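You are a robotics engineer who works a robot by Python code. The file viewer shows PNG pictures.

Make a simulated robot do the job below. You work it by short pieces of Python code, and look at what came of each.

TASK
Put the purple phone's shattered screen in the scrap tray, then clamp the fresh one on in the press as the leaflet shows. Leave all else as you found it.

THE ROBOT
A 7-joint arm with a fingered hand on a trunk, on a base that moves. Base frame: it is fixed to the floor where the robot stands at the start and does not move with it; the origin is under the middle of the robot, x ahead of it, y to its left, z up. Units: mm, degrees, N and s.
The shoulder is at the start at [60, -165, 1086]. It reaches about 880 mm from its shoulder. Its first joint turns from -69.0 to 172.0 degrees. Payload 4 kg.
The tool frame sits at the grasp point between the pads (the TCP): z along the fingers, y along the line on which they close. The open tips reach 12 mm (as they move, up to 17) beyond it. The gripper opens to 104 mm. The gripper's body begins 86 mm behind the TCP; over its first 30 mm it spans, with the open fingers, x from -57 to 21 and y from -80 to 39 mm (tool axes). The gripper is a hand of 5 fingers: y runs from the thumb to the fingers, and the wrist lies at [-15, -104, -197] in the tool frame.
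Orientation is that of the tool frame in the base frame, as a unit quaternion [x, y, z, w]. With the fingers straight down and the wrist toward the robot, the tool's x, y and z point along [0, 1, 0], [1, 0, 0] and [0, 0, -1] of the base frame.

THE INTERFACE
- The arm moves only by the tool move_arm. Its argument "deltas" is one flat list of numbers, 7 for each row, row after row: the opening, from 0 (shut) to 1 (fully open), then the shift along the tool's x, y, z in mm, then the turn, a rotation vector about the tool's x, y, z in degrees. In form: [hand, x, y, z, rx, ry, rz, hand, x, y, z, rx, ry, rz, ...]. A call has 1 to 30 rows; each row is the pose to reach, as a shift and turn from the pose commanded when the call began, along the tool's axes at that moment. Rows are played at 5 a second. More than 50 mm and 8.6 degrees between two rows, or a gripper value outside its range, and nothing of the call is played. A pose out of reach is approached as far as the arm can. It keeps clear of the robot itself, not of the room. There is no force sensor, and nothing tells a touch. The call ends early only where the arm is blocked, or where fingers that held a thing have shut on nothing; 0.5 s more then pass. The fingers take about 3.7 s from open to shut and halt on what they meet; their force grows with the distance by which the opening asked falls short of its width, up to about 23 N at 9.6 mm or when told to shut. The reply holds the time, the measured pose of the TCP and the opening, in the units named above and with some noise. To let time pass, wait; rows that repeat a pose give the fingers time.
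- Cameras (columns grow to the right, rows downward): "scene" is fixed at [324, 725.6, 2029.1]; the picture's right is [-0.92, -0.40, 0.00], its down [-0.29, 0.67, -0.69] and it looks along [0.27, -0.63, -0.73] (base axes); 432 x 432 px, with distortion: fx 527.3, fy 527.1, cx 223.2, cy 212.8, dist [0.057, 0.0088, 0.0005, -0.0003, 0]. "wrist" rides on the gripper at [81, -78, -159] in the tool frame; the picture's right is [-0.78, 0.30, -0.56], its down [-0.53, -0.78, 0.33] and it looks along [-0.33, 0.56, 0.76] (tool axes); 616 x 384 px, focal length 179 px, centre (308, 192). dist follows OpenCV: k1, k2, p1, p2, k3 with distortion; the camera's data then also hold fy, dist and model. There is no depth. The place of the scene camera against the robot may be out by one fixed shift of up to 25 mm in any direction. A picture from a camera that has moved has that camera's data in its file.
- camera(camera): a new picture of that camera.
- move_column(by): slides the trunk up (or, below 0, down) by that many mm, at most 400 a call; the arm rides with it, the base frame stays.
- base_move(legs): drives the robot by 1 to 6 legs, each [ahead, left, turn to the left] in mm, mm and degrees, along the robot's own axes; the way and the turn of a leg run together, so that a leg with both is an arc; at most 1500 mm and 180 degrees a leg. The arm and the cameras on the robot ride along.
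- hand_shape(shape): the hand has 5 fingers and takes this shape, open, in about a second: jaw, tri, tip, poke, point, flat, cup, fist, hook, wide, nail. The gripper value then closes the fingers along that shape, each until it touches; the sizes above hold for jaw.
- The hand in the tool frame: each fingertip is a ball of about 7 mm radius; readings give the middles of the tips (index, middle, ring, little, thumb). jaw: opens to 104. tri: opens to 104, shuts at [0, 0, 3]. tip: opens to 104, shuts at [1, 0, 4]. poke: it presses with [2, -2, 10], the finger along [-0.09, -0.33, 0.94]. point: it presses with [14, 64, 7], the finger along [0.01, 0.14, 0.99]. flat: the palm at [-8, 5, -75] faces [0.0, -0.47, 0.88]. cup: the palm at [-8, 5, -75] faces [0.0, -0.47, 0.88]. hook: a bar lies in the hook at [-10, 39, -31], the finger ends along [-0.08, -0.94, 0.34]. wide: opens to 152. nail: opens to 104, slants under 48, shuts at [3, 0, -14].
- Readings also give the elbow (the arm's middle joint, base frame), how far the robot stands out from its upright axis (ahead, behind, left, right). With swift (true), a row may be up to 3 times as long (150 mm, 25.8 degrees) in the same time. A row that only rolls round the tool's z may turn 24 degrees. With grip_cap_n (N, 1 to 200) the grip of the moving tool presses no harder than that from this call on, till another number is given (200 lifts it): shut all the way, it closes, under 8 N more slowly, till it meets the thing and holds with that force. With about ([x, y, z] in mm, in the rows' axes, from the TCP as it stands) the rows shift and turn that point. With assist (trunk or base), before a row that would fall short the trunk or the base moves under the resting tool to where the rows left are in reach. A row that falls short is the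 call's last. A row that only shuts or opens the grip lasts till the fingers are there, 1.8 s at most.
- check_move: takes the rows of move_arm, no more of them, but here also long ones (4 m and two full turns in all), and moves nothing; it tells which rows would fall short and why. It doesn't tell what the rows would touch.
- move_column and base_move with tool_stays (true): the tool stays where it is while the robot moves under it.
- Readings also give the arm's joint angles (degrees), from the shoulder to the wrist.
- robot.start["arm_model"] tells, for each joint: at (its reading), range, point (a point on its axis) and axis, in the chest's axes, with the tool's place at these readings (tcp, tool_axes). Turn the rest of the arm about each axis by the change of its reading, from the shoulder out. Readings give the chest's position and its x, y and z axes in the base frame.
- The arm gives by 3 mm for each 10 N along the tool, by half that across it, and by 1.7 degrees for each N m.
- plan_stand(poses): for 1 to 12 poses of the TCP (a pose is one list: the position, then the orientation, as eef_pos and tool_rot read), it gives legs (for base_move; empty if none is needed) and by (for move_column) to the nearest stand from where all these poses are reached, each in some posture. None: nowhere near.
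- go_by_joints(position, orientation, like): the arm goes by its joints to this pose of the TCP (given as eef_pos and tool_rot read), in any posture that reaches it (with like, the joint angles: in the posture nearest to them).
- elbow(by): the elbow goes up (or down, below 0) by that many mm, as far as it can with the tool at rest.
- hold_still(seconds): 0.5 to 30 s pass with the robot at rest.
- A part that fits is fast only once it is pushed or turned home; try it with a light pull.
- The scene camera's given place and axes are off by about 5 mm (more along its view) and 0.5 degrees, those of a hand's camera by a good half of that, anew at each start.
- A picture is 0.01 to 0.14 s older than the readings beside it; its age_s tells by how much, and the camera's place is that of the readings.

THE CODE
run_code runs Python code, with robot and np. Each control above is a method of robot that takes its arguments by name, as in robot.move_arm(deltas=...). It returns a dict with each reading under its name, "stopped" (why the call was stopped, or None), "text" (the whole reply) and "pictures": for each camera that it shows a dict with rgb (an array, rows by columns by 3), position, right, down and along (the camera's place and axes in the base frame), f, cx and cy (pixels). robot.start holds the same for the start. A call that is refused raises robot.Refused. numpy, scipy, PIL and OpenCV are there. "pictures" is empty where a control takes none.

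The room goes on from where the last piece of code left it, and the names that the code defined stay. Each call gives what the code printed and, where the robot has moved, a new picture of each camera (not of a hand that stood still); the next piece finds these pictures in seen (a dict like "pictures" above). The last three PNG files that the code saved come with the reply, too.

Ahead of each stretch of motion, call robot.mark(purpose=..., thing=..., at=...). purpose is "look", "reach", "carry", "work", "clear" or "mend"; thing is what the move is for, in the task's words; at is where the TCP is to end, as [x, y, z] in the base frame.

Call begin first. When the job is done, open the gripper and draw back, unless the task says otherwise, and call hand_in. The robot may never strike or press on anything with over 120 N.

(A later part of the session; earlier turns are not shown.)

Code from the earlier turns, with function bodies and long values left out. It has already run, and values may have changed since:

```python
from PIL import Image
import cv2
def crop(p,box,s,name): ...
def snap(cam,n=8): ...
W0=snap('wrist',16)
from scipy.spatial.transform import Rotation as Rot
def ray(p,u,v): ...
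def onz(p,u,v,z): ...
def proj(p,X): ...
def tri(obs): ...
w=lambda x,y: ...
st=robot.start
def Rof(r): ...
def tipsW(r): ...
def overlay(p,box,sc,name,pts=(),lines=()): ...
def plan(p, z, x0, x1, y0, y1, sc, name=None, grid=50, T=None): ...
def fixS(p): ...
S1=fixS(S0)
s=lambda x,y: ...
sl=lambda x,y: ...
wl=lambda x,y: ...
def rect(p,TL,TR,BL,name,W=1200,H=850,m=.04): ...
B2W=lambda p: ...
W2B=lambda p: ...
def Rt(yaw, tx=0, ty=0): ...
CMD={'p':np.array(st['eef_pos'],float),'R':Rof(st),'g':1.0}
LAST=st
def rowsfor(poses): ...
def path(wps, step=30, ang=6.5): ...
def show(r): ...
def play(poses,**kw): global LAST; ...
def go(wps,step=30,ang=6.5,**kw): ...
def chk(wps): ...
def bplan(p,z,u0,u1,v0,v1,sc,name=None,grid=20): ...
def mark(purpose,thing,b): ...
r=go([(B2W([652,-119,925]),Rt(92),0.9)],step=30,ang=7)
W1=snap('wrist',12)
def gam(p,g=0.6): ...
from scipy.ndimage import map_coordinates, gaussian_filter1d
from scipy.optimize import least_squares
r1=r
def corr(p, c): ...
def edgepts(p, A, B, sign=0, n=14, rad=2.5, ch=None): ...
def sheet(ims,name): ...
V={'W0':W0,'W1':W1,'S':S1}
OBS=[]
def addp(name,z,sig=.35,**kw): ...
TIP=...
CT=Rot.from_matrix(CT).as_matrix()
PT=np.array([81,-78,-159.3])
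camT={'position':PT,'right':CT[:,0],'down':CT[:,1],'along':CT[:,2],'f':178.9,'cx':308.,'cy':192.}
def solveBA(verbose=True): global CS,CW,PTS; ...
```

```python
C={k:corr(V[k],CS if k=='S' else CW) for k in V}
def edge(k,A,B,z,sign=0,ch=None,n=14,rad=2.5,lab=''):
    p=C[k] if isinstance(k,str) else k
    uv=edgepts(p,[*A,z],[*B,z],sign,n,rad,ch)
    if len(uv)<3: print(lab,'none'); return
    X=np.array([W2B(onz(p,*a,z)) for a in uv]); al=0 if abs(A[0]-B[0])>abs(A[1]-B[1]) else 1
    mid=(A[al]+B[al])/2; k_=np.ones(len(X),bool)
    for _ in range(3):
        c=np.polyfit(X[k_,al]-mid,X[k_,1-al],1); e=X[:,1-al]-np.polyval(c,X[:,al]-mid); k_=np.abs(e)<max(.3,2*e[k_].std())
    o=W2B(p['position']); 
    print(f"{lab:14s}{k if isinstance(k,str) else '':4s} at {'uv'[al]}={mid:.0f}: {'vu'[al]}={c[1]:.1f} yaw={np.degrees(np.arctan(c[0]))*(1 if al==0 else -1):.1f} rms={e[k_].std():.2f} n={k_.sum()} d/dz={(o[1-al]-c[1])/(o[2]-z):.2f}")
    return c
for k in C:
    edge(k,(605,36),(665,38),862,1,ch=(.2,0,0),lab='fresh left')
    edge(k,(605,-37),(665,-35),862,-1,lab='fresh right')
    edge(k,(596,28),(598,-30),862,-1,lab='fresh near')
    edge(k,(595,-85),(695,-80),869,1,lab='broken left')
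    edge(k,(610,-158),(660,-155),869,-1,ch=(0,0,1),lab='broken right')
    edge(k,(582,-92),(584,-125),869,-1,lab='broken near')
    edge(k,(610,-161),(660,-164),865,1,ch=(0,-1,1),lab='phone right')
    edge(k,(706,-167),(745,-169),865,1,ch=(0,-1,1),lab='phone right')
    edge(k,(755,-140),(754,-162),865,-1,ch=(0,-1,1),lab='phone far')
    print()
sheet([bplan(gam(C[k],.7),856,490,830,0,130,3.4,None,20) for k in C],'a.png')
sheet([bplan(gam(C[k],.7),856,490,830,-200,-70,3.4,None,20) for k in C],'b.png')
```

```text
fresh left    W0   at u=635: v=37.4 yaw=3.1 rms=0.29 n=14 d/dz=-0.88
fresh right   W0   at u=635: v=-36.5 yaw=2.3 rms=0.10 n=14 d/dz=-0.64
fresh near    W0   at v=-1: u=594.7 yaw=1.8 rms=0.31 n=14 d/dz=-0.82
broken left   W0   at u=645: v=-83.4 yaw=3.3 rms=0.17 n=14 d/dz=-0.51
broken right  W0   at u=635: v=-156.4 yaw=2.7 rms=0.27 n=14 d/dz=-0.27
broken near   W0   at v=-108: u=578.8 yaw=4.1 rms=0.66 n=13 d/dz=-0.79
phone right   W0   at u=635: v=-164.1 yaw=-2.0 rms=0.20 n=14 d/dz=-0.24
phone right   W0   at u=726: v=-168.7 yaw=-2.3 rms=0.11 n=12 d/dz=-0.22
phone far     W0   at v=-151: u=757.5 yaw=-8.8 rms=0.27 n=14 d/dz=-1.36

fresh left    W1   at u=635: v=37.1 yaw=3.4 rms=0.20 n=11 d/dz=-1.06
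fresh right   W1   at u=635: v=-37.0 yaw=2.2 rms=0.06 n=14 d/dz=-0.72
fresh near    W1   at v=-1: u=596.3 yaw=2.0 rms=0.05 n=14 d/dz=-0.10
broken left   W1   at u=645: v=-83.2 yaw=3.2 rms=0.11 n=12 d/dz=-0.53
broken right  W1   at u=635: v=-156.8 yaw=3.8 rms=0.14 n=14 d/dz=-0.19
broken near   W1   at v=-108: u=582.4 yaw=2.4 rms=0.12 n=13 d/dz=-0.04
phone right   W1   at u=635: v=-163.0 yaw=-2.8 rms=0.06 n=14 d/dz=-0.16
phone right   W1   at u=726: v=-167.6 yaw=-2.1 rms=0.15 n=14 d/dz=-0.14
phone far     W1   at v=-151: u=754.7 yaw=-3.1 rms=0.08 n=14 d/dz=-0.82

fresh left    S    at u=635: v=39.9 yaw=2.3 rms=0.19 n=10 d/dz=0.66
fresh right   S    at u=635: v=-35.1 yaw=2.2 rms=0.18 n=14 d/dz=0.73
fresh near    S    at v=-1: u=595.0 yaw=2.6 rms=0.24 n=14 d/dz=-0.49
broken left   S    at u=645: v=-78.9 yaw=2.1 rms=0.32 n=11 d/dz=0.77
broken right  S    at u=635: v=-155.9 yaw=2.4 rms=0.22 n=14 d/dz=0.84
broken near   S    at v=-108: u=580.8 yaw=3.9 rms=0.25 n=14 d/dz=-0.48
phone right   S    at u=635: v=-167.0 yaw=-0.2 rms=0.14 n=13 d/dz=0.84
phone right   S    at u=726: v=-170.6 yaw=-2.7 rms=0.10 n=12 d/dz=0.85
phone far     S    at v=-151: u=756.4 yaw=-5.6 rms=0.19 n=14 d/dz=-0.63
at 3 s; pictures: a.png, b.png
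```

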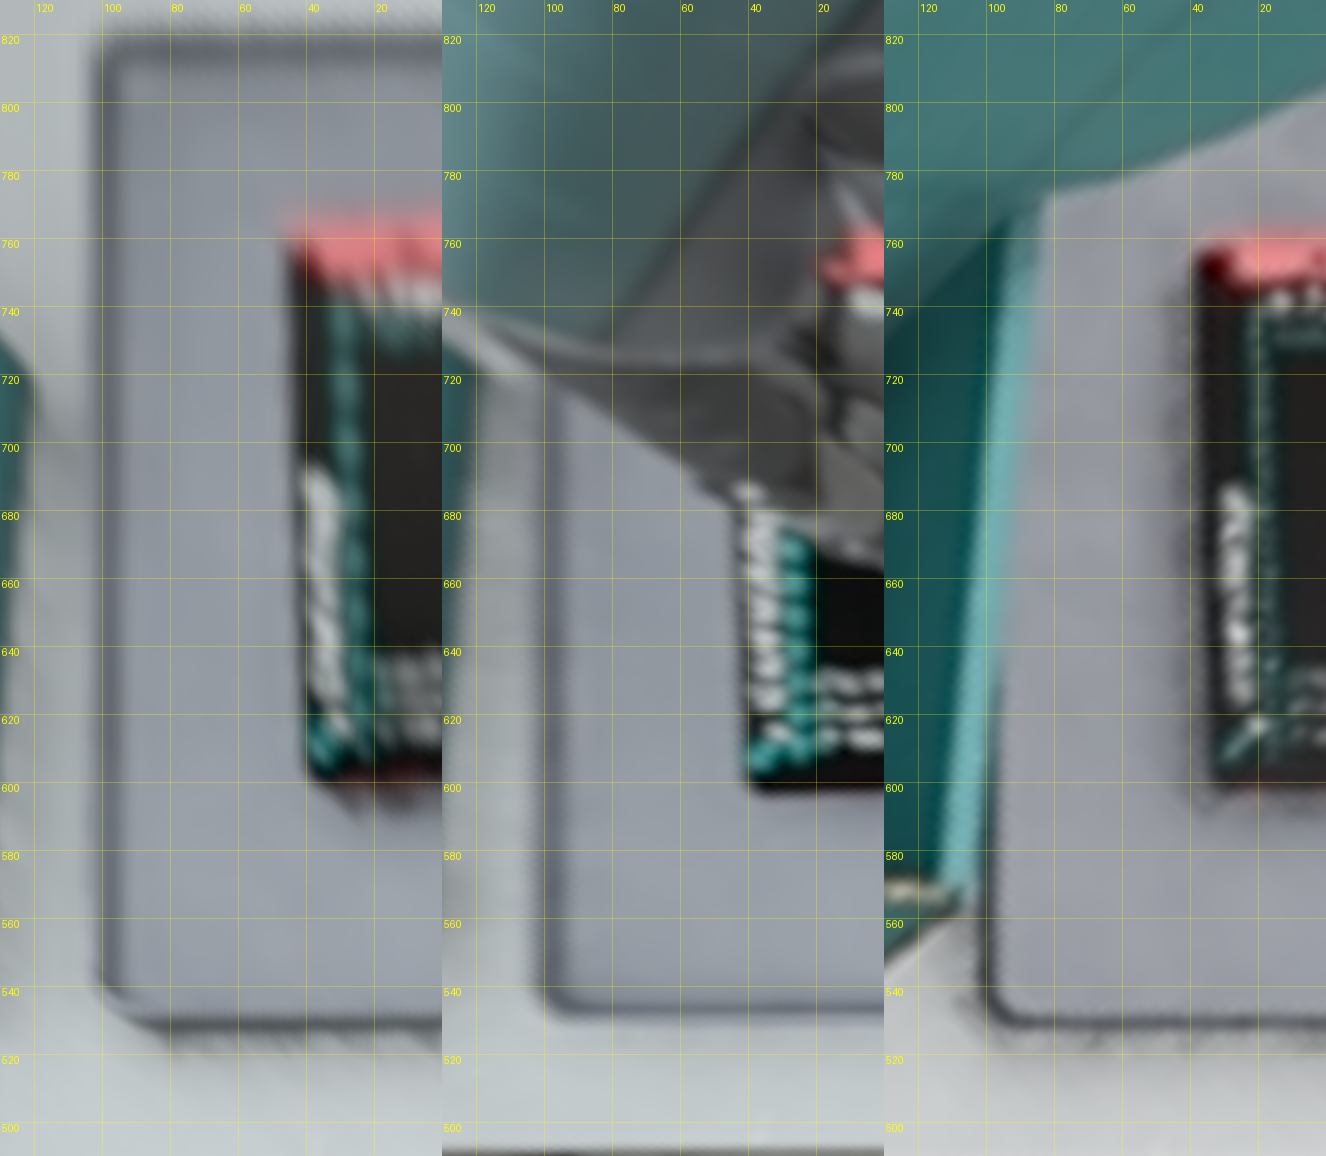

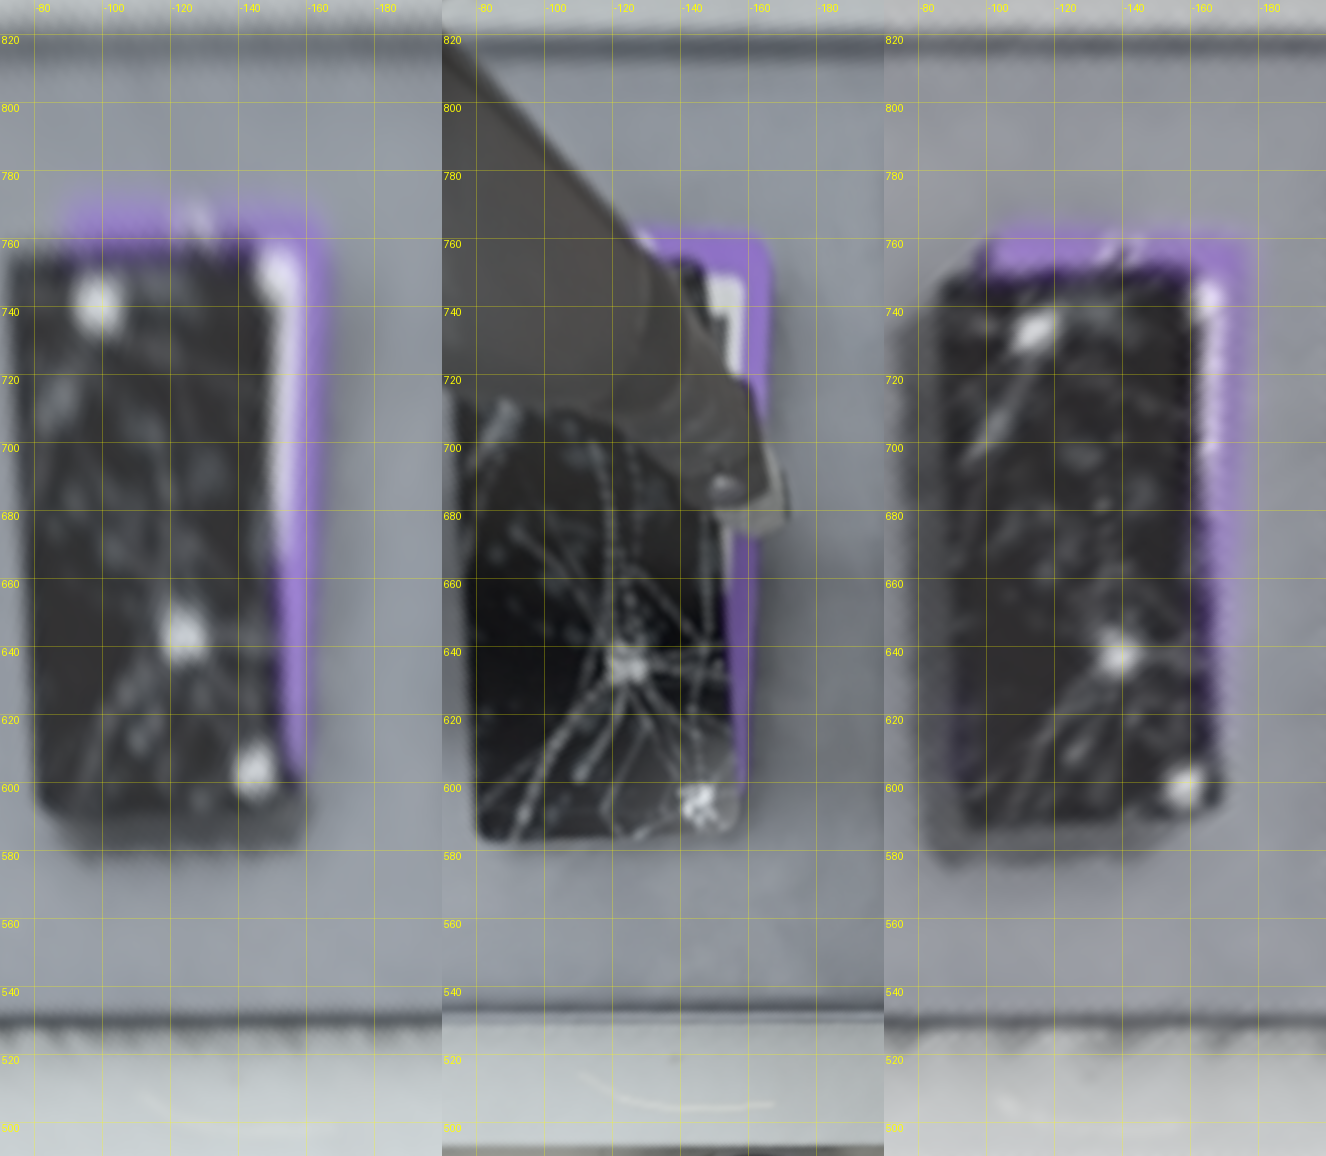

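```python
for i in range(3):
    rr=robot.camera(camera='wrist'); print({k:v for k,v in rr.items() if k not in('pictures',)}, rr['pictures']['wrist']['position'])
print(robot.check_move(deltas=[0.9,0,0,0,0,0,0])['text'])
```

```text
{'stopped': None, 'text': 'taken', 'taken': ''} [ 460.1 -393.6 1083.8]
{'stopped': None, 'text': 'taken', 'taken': ''} [ 460.1 -393.6 1083.8]
{'stopped': None, 'text': 'taken', 'taken': ''} [ 460.1 -393.6 1083.8]
every row is in reach
fingertips at the last pose, as now bent (base frame): [[575.0, -296.0, 923.0], [591.0, -301.0, 923.0], [607.0, -306.0, 927.0], [622.0, -311.0, 944.0], [545.0, -400.0, 925.0]]
at 3 s; pictures: scene, wrist
```

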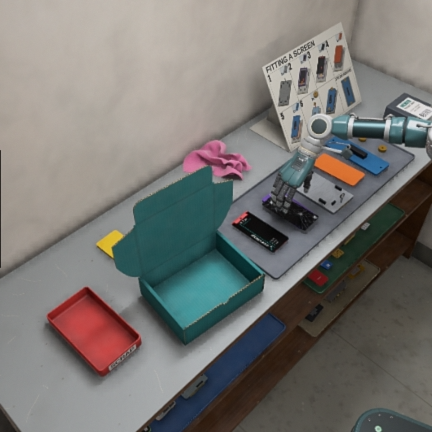

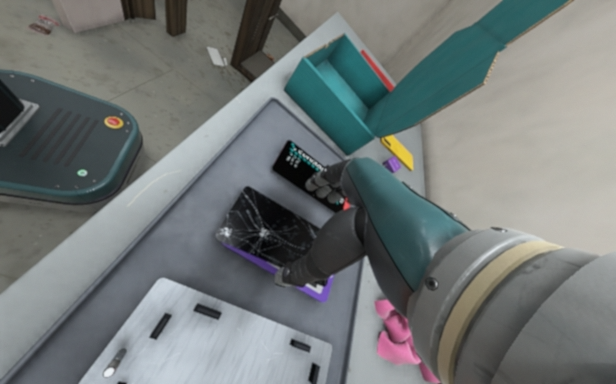

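```python
HIST=[(st,W0),(r1,W1)]
def tcp(p):
    R=Rot.from_matrix(np.c_[p['right'],p['down'],p['along']]@CT.T).as_matrix(); return p['position']-R@PT,R
def now():
    return tcp(robot.camera(camera='wrist')['pictures']['wrist'])
def sync():
    CMD['p'],CMD['R']=now()
def look(name=None,n=10):
    p=snap('wrist',n); HIST.append((LAST,{k:p[k] for k in('position','right','down','along')}))
    t,R=tcp(p); print('tcp(cam)',W2B(t),'err',W2B(t-CMD['p']),'rot',np.round(Rot.from_matrix(CMD['R'].T@R).as_rotvec(degrees=True),2).tolist())
    if name: V[name]=p; C[name]=corr(p,CW)
    return corr(p,CW)
def scene(n=8): return corr(fixS(snap('scene',n)),CS)
sync()
mark('reach','shattered screen',[646,-119.5,873])
Rg=Rt(92.9,1,4)
r=go([(B2W([646,-119.5,890]),Rg,0.84,18),(B2W([646,-119.5,873]),Rg,0.84,9)])
w2=look('W2')
overlay(gam(w2),(180,130,400,330),5.5,'a.png',tipsW(r))
crop(scene(),(240,150,340,250),9,'b.png')
```

```text
t 4.6 stopped None | bench [ 646.2 -120.8  876. ] cmd [ 646.  -119.5  873. ] roterr [ 0.1 -0.  -0.2] grip 86.0
  joints [-64.2, 122.3, 44.4, 69.1, 149.3, -67.7, -80.4] elbow [240.8, -446.2, 1156.4] trunk [-581.0, 329.0] base [0.3, -1.3, 0.2]
  tips [[5.7, 49.4, 3.8], [-10.8, 51.6, 3.8], [-26.9, 52.2, 0.1], [-43.1, 52.1, -15.9], [0.3, -50.6, 3.4]]
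tcp(cam) [ 647.1 -120.   874. ] err [ 1.1 -0.5  1. ] rot [0.06, 0.05, -0.2]
at 5 s; pictures: scene, wrist, a.png, b.png
```

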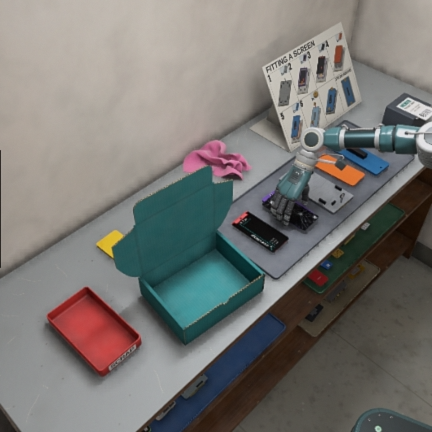

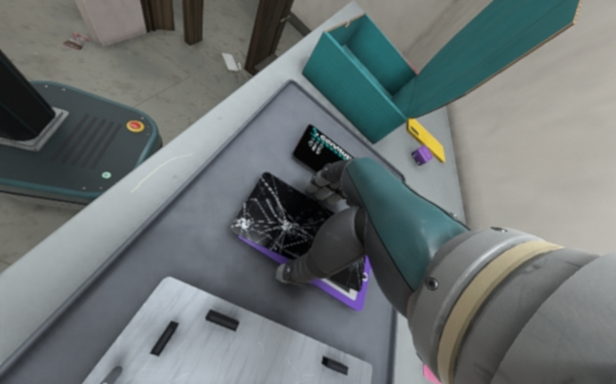

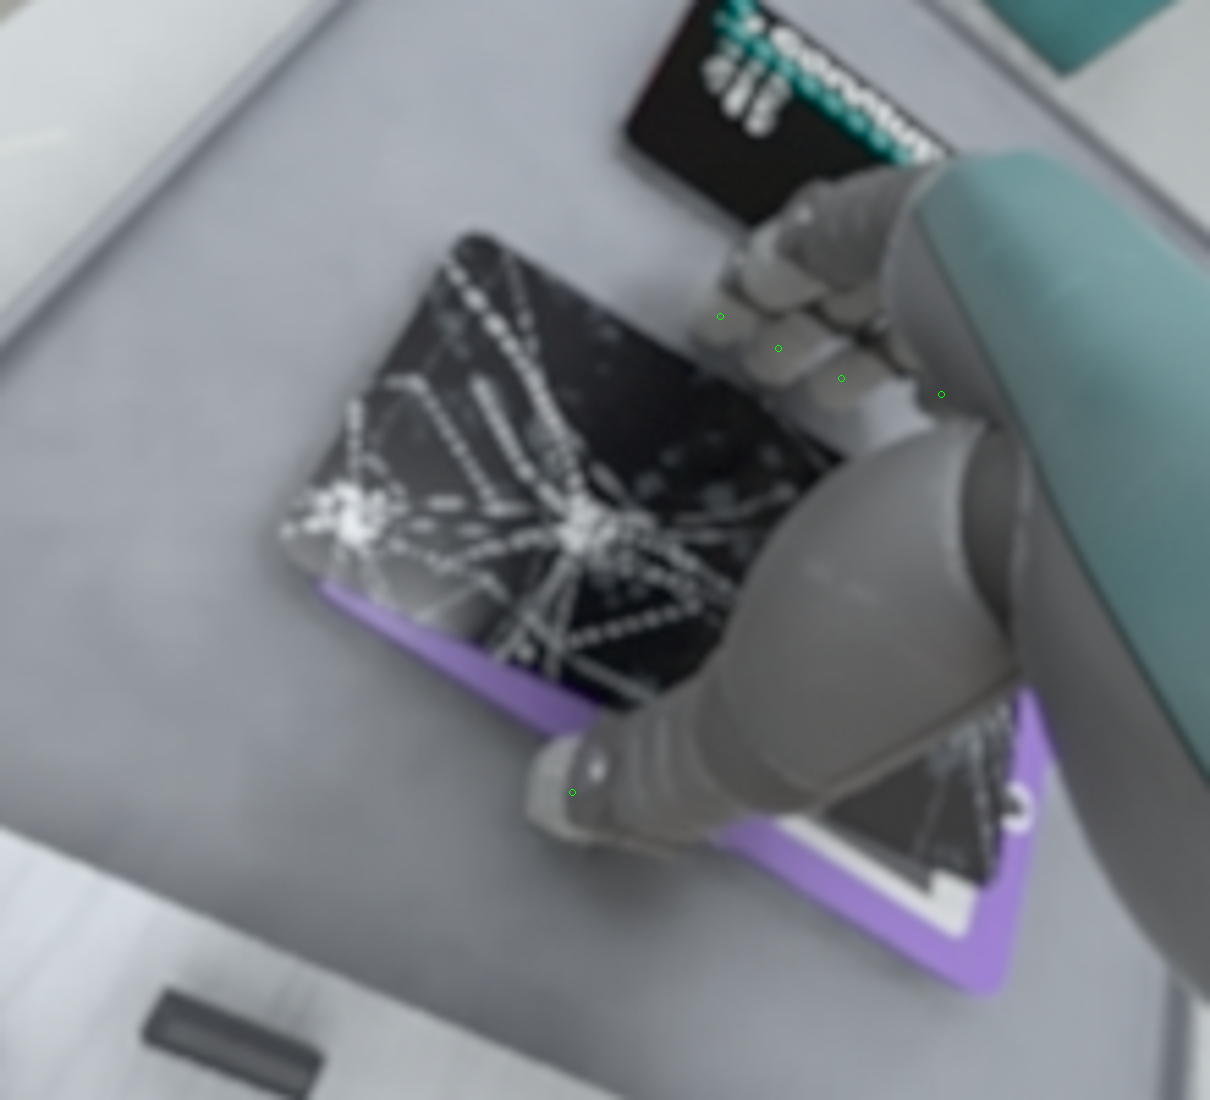

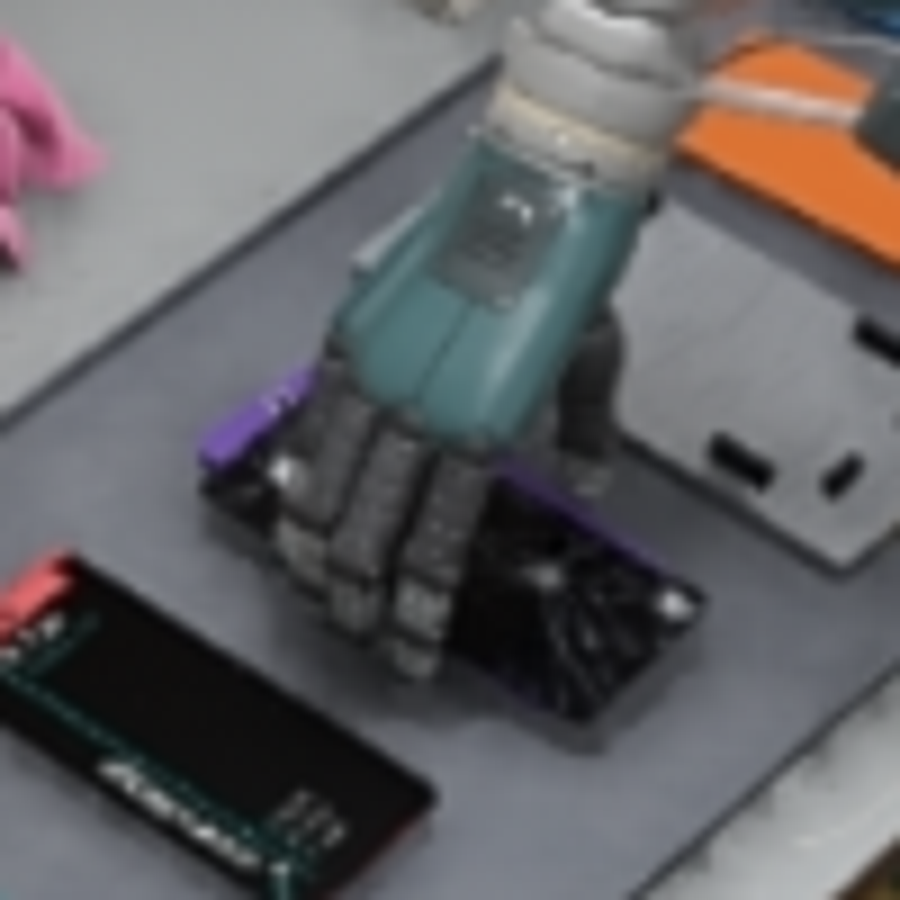

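```python
sheet([bplan(gam(C[k],.7),869,560,780,-250,-65,4,None,20) for k in ('W1','W2')],'a.png')
def match(pa,pb,uv,z,half=10,sc=3,rng=5):
    # shift of the patch at uv (plane z) in view b against view a
    g=lambda p,h:np.asarray(bplan(p,z,uv[0]-h,uv[0]+h,uv[1]-h,uv[1]+h,sc,None,0)).astype(np.float32).mean(2)
    A=cv2.GaussianBlur(g(pa,half),(0,0),2);B=cv2.GaussianBlur(g(pb,half+rng),(0,0),2)
    m=cv2.matchTemplate(B,A,cv2.TM_CCOEFF_NORMED); i,j=np.unravel_index(m.argmax(),m.shape)
    if not(0<i<m.shape[0]-1 and 0<j<m.shape[1]-1): return None,0
    f=lambda a,b,c:.5*(a-c)/(a-2*b+c)
    return np.array(uv)-np.array([i+f(*m[i-1:i+2,j])-rng*sc,j+f(*m[i,j-1:j+2])-rng*sc])/sc,float(m.max())
for n in ['imp2','imp3','crk','b_nl','peg1','peg2','peg3','f_txt','f_dot']:
    X=PTS[n]; q,sc_=match(C['W1'],C['W2'],X[:2],X[2]); print(n,X,None if q is None else q-X[:2],round(sc_,2))
```

```text
imp2 [ 630.8 -128.4  869.2] [ 0.7 -0.4] 0.96
imp3 [ 592.8 -148.   868.9] [ 1.2 -0.3] 0.96
crk [ 601.  -115.7  868.8] [ 1.2 -0.7] 0.95
b_nl [ 567.  -206.6  861.9] [ 1.2 -0.4] 1.0
peg1 [ 619.1 -218.1  867.6] [ 2.1 -0.4] 0.99
peg2 [ 730.3 -217.7  867.8] [ 0.6 -0.1] 0.99
peg3 [ 590.7 -237.2  867. ] [ 1.2 -0.5] 0.99
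f_txt [620.1  -1.7 861.5] [ 0.2 -1.1] 0.72
f_dot [612.7  24.8 862.3] [ 0.6 -0.5] 0.96
at 5 s; pictures: a.png
```

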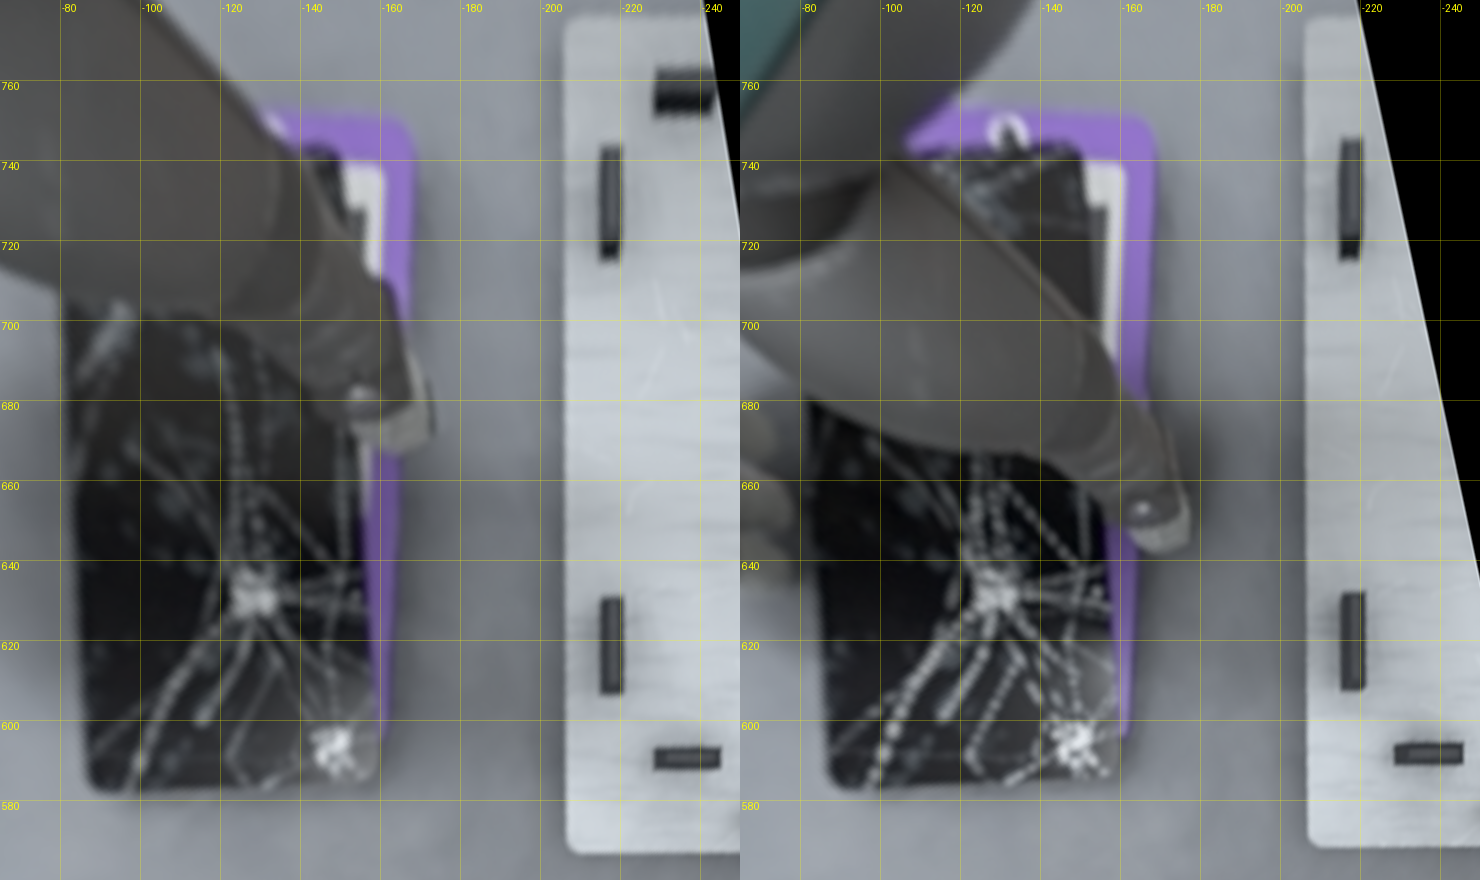

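```python
def grip(g,cap=None,n=1):
    kw={} if cap is None else {'grip_cap_n':cap}
    return play([(CMD['p'],CMD['R'],g)]*n,**kw)
r=grip(0.55,8)
w3=look('W3')
overlay(gam(w3),(180,130,400,330),5.5,'a.png',tipsW(r))
sheet([bplan(gam(C[k],.7),869,560,780,-250,-45,3.5,None,20) for k in ('W2','W3')],'b.png')
```

```text
t 5.7 stopped None | bench [ 646.4 -119.7  874.9] cmd [ 646.  -119.5  873. ] roterr [ 0.1 -0.  -0.2] grip 73.4
  joints [-64.1, 122.4, 44.4, 69.0, 149.3, -67.8, -80.4] elbow [240.8, -447.0, 1158.7] trunk [-581.0, 329.0] base [0.3, -1.3, 0.2]
  tips [[6.4, 42.7, 5.4], [-11.3, 43.0, 4.2], [-26.8, 41.0, -0.3], [-42.1, 40.1, -12.6], [1.2, -44.3, 2.6]]
tcp(cam) [ 645.8 -119.8  874.1] err [-0.2 -0.3  1.1] rot [0.17, 0.02, -0.17]
at 6 s; pictures: scene, wrist, a.png, b.png
```

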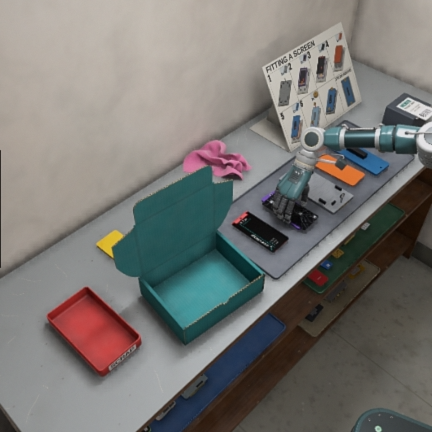

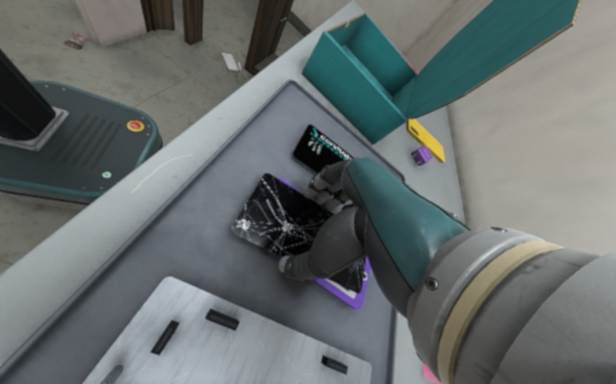

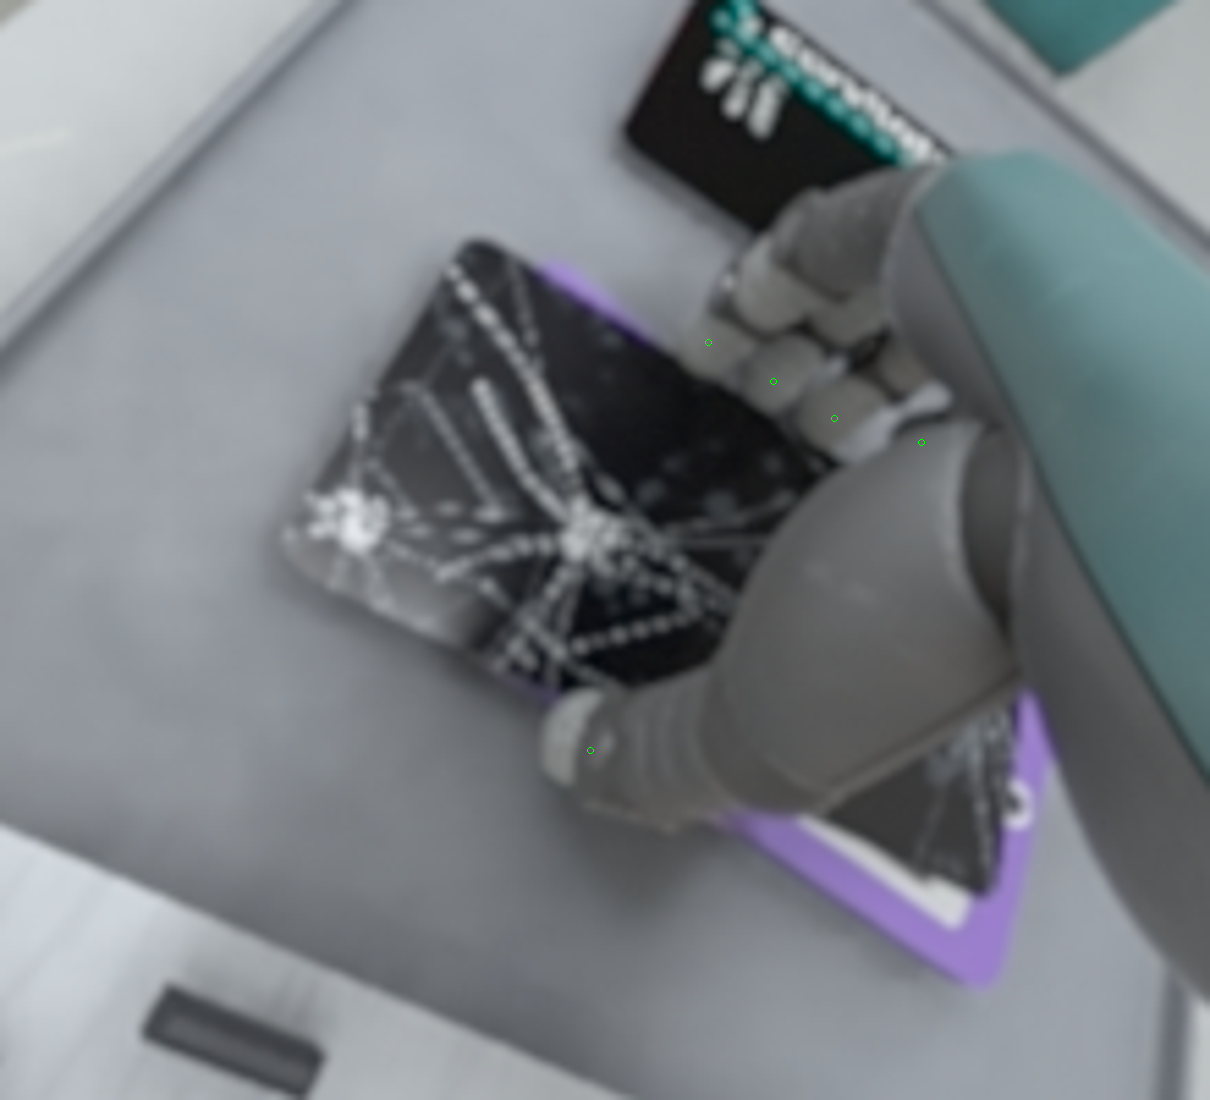

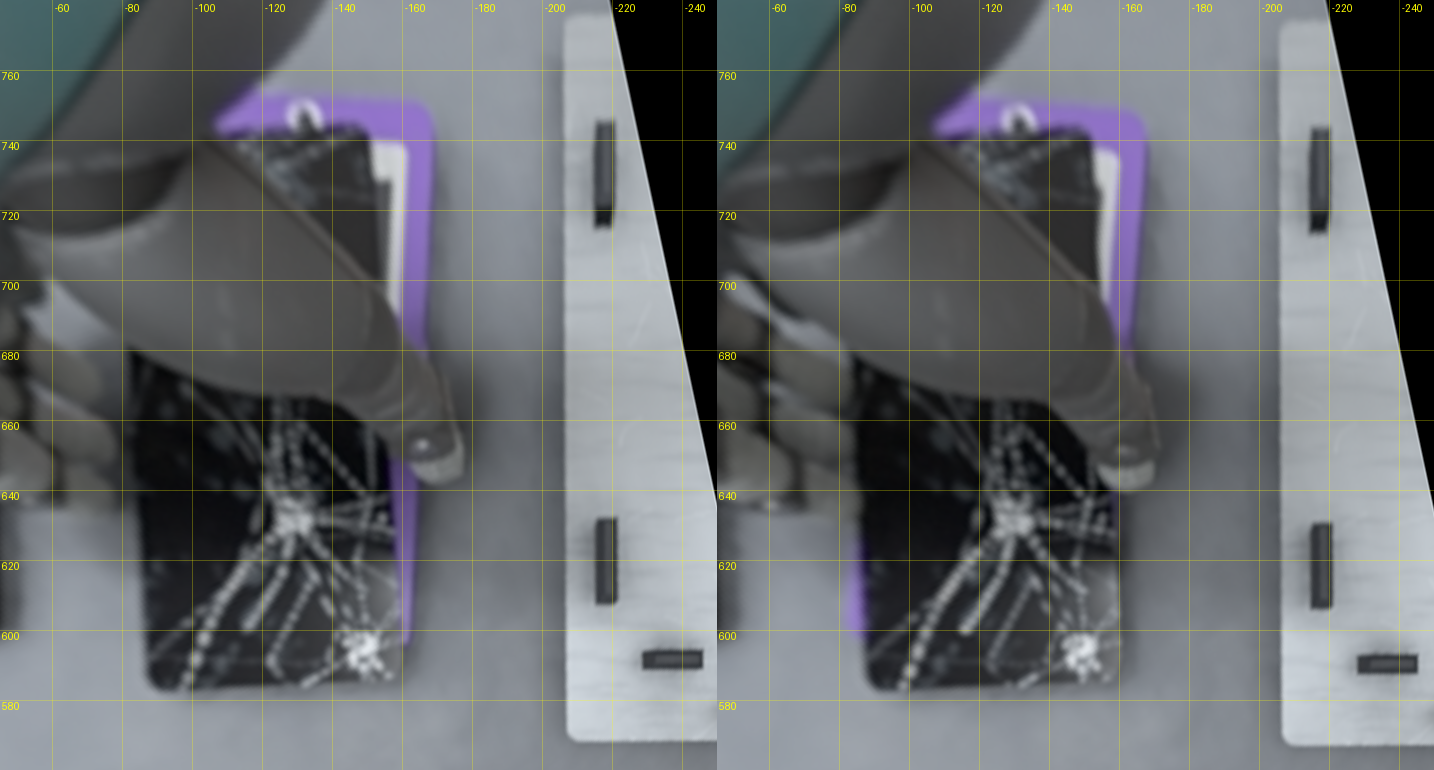

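```python
mark('carry','shattered screen',[646,-119.5,883])
r=go([(B2W([646,-119.5,883]),None,None,5)])
w4=look('W4')
overlay(gam(w4),(180,130,400,330),5.5,'a.png',tipsW(r))
crop(gam(scene()),(240,150,340,250),9,'b.png')
```

```text
time: 6.7
eef_pos: [557.1, -347.6, 884.7]
tool_rot: [0.159, 0.987, -0.004, -0.036]
grip_width: 57.0
shape: jaw
fingertips: [[6.1, 34.7, 4.9], [-11.7, 38.0, 3.5], [-27.1, 38.3, 0.7], [-41.6, 38.0, -12.1], [0.1, -34.9, 1.9]]
joint angles: [-63.1, 122.4, 44.4, 69.1, 149.1, -68.6, -79.7]
elbow: [239.4, -444.9, 1160.4]
joints allow a turn about the tool's z of: [70.0, -20.0]
trunk travel left (down, up): [-581.0, 329.0]
robot x, y, heading: [0.3, -1.3, 0.2]
stands out: [630.0, 240.0, 240.0, 523.0]
chest position: [4.0, -5.2, 1086.0]
chest axes: [[1.0, 0.0001, -0.0025], [-0.0001, 1.0, 0.0038], [0.0025, -0.0038, 1.0]]
stopped in row 2: the held thing left the tool; the commanded pose is now the measured one
t 6.7 stopped stopped in row 2: the held thing left the tool; the commanded pose is now the measured one | bench [ 645.5 -120.4  884.7] cmd [ 645.5 -120.4  884.7] roterr [0. 0. 0.] grip 57.0
  joints [-63.1, 122.4, 44.4, 69.1, 149.1, -68.6, -79.7] elbow [239.4, -444.9, 1160.4] trunk [-581.0, 329.0] base [0.3, -1.3, 0.2]
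  tips [[6.1, 34.7, 4.9], [-11.7, 38.0, 3.5], [-27.1, 38.3, 0.7], [-41.6, 38.0, -12.1], [0.1, -34.9, 1.9]]
tcp(cam) [ 646.  -118.9  884.9] err [0.5 1.4 0.2] rot [-0.04, -0.01, 0.02]
at 7 s; pictures: scene, wrist, a.png, b.png
```

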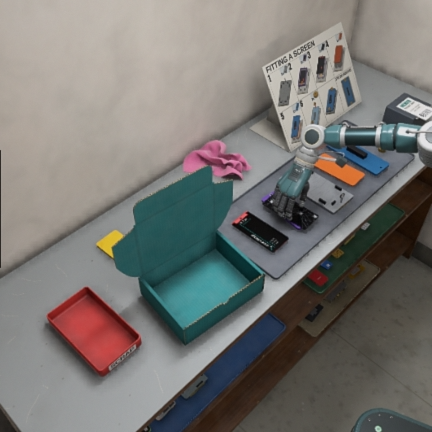

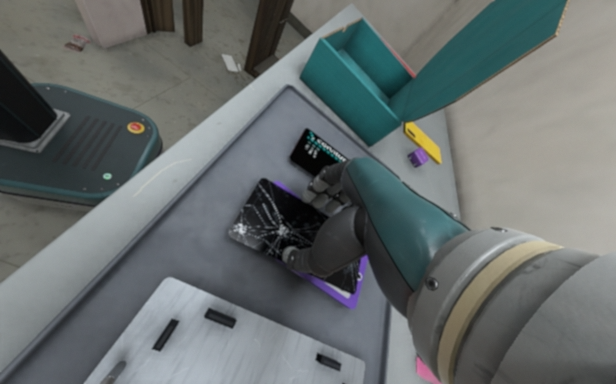

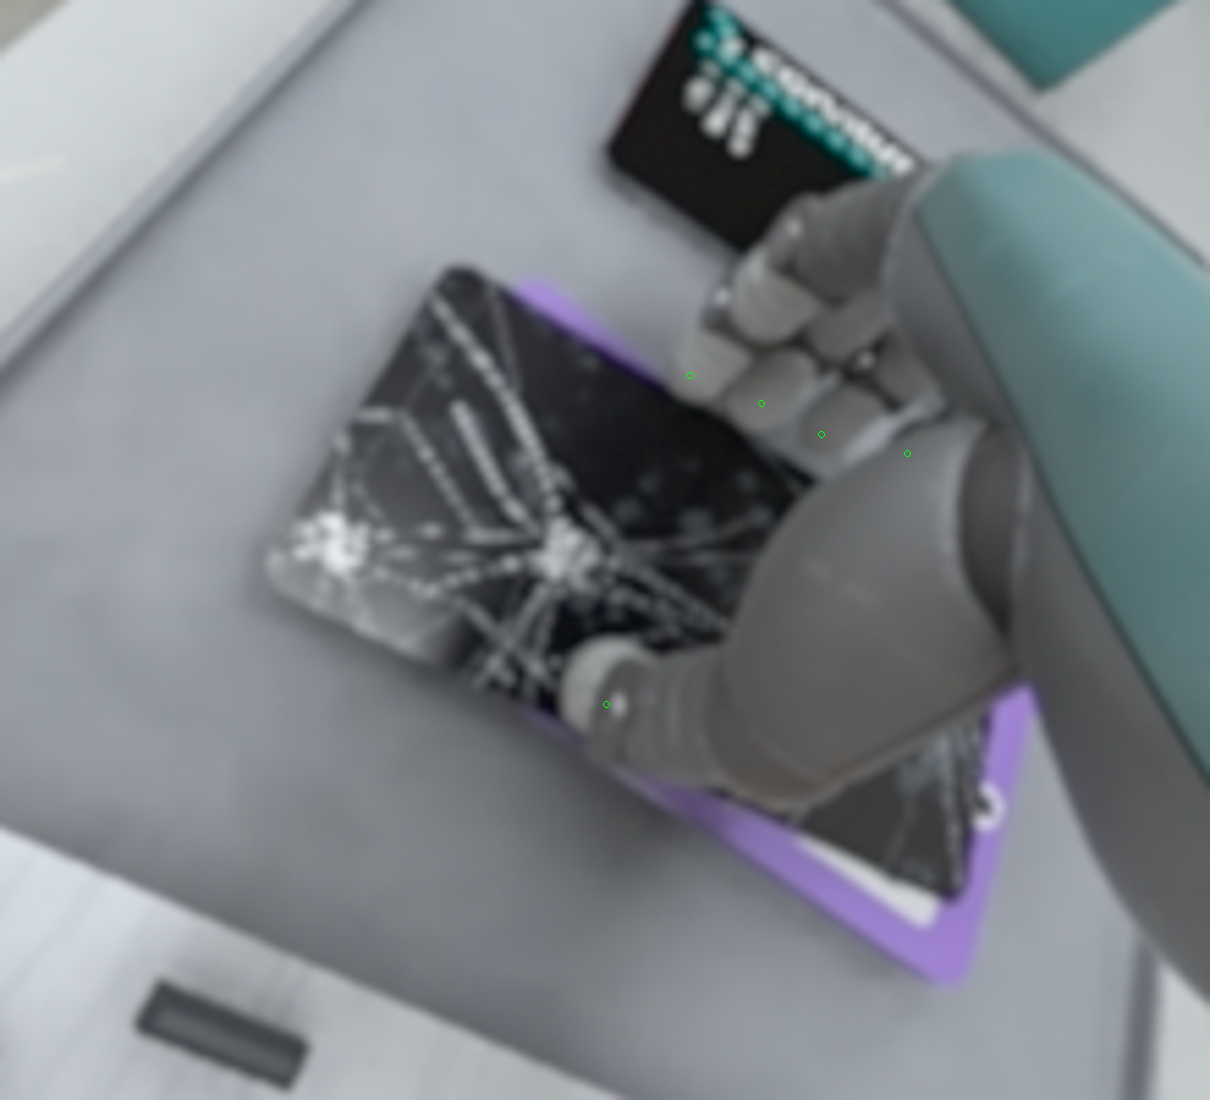

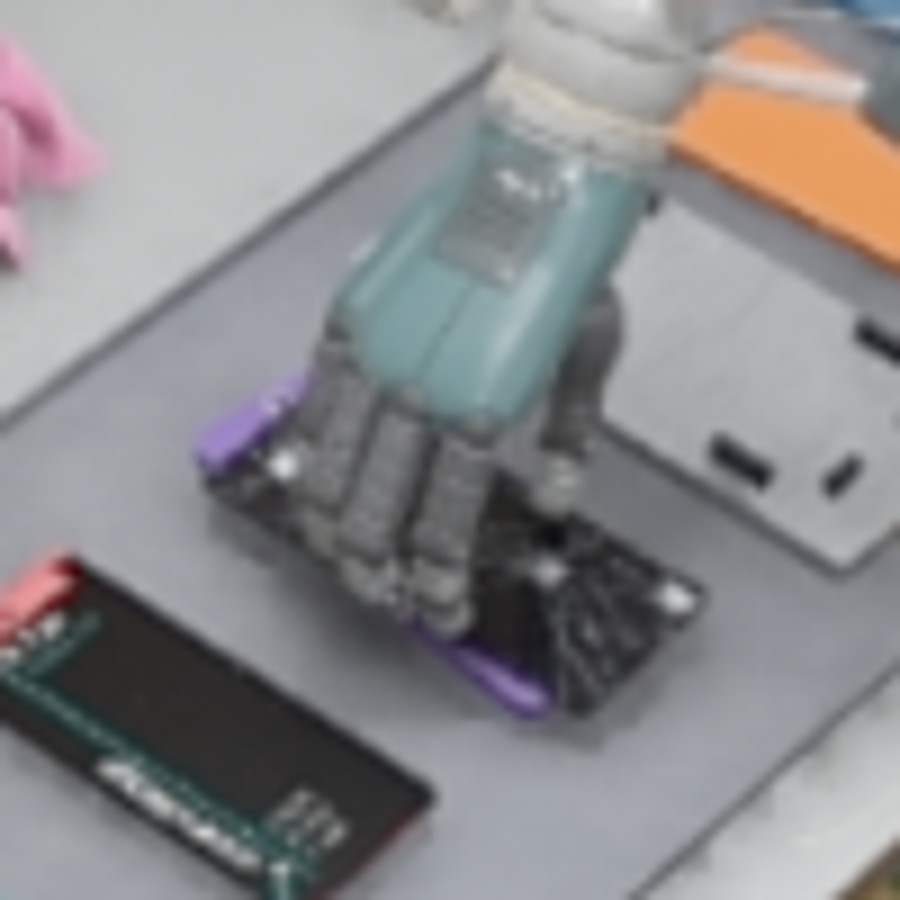

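```python
S4=scene(16)
sheet([bplan(gam(p,.7),867.5,565,770,-180,-65,4.4,None,10) for p in (C['W3'],C['W4'],S4)],'a.png')
for k in ('W2','W3','W4'):
    edge(k,(590,-86),(630,-85),869,1,ch=(0,1,0),lab='broken left')
    edge(k,(700,-154),(735,-152),869,-1,ch=(0,1,0),lab='broken right')
    edge(k,(583,-92),(584,-125),869,-1,lab='broken near')
    edge(k,(742,-115),(743,-145),869,1,lab='broken far')
    edge(k,(690,-164),(740,-168),866,-1,ch=(0,1,0),lab='phone right')
    edge(k,(690,-164),(740,-168),866,1,ch=(0,-1,1),lab='phone right')
    edge(k,(700,-158),(735,-160),866,1,ch=(0,1,0),lab='rim inner',rad=1.5)
    edge(k,(754,-140),(753,-160),866,-1,ch=(0,-1,1),lab='phone far')
    edge(k,(605,-80),(625,-82),866,-1,ch=(0,-1,1),lab='phone left')
    edge(k,(605,-37),(630,-36),862,-1,lab='fresh right')
    print()
crop(gam(S4),(255,180,325,240),16,'b.png')
```

```text
broken left   W2   at u=610: v=-85.5 yaw=2.9 rms=0.11 n=14 d/dz=-0.66
broken right  W2   at u=718: v=-153.7 yaw=8.2 rms=0.29 n=7 d/dz=-0.26
broken near   W2   at v=-108: u=583.2 yaw=3.3 rms=0.12 n=14 d/dz=0.00
broken far    W2   at v=-130: u=743.8 yaw=2.9 rms=0.34 n=13 d/dz=-0.93
phone right   W2   at u=715: v=-166.3 yaw=-8.3 rms=0.27 n=3 d/dz=-0.18
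phone right   W2   at u=715: v=-167.2 yaw=-2.8 rms=0.05 n=14 d/dz=-0.18
rim inner     W2   at u=718: v=-159.7 yaw=-2.8 rms=0.03 n=14 d/dz=-0.22
phone far     W2   at v=-150: u=754.9 yaw=-2.8 rms=0.05 n=14 d/dz=-0.98
phone left    W2   at u=615: v=-77.8 yaw=-5.1 rms=0.16 n=8 d/dz=-0.69
fresh right   W2   at u=618: v=-38.6 yaw=2.5 rms=0.08 n=14 d/dz=-0.90

broken left   W3   at u=610: v=-86.2 yaw=2.6 rms=0.12 n=14 d/dz=-0.65
broken right  W3   at u=718: v=-154.1 yaw=1.8 rms=0.62 n=14 d/dz=-0.25
broken near   W3   at v=-108: u=583.2 yaw=2.7 rms=0.13 n=12 d/dz=-0.00
broken far    W3   at v=-130: u=742.9 yaw=2.7 rms=0.36 n=12 d/dz=-0.94
phone right   W3   at u=715: v=-166.8 yaw=-4.8 rms=0.10 n=13 d/dz=-0.18
phone right   W3   at u=715: v=-165.3 yaw=-4.7 rms=0.07 n=14 d/dz=-0.19
rim inner     W3   at u=718: v=-157.8 yaw=-4.7 rms=0.08 n=12 d/dz=-0.23
phone far     W3   at v=-150: u=752.8 yaw=-5.1 rms=0.08 n=14 d/dz=-0.98
phone left    W3   at u=615: v=-80.4 yaw=-2.3 rms=0.04 n=14 d/dz=-0.67
fresh right   W3   at u=618: v=-38.7 yaw=2.2 rms=0.08 n=14 d/dz=-0.89

broken left   W4   at u=610: v=-86.5 yaw=3.2 rms=0.12 n=14 d/dz=-0.61
broken right  W4   at u=718: v=-154.2 yaw=2.9 rms=0.13 n=12 d/dz=-0.23
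broken near   W4   at v=-108: u=583.2 yaw=3.1 rms=0.12 n=13 d/dz=-0.00
broken far    W4   at v=-130: u=745.2 yaw=2.8 rms=0.24 n=12 d/dz=-0.89
phone right   W4   at u=715: v=-166.3 yaw=-5.1 rms=0.07 n=13 d/dz=-0.17
phone right   W4   at u=715: v=-164.7 yaw=-5.0 rms=0.04 n=14 d/dz=-0.17
rim inner     W4   at u=718: v=-157.8 yaw=-2.4 rms=0.25 n=6 d/dz=-0.21
phone far     W4   at v=-150: u=754.7 yaw=-5.3 rms=0.08 n=14 d/dz=-0.93
phone left    W4   at u=615: v=-79.5 yaw=-3.2 rms=0.07 n=14 d/dz=-0.63
fresh right   W4   at u=618: v=-36.7 yaw=2.0 rms=0.05 n=14 d/dz=-0.85
at 7 s; pictures: a.png, b.png
```

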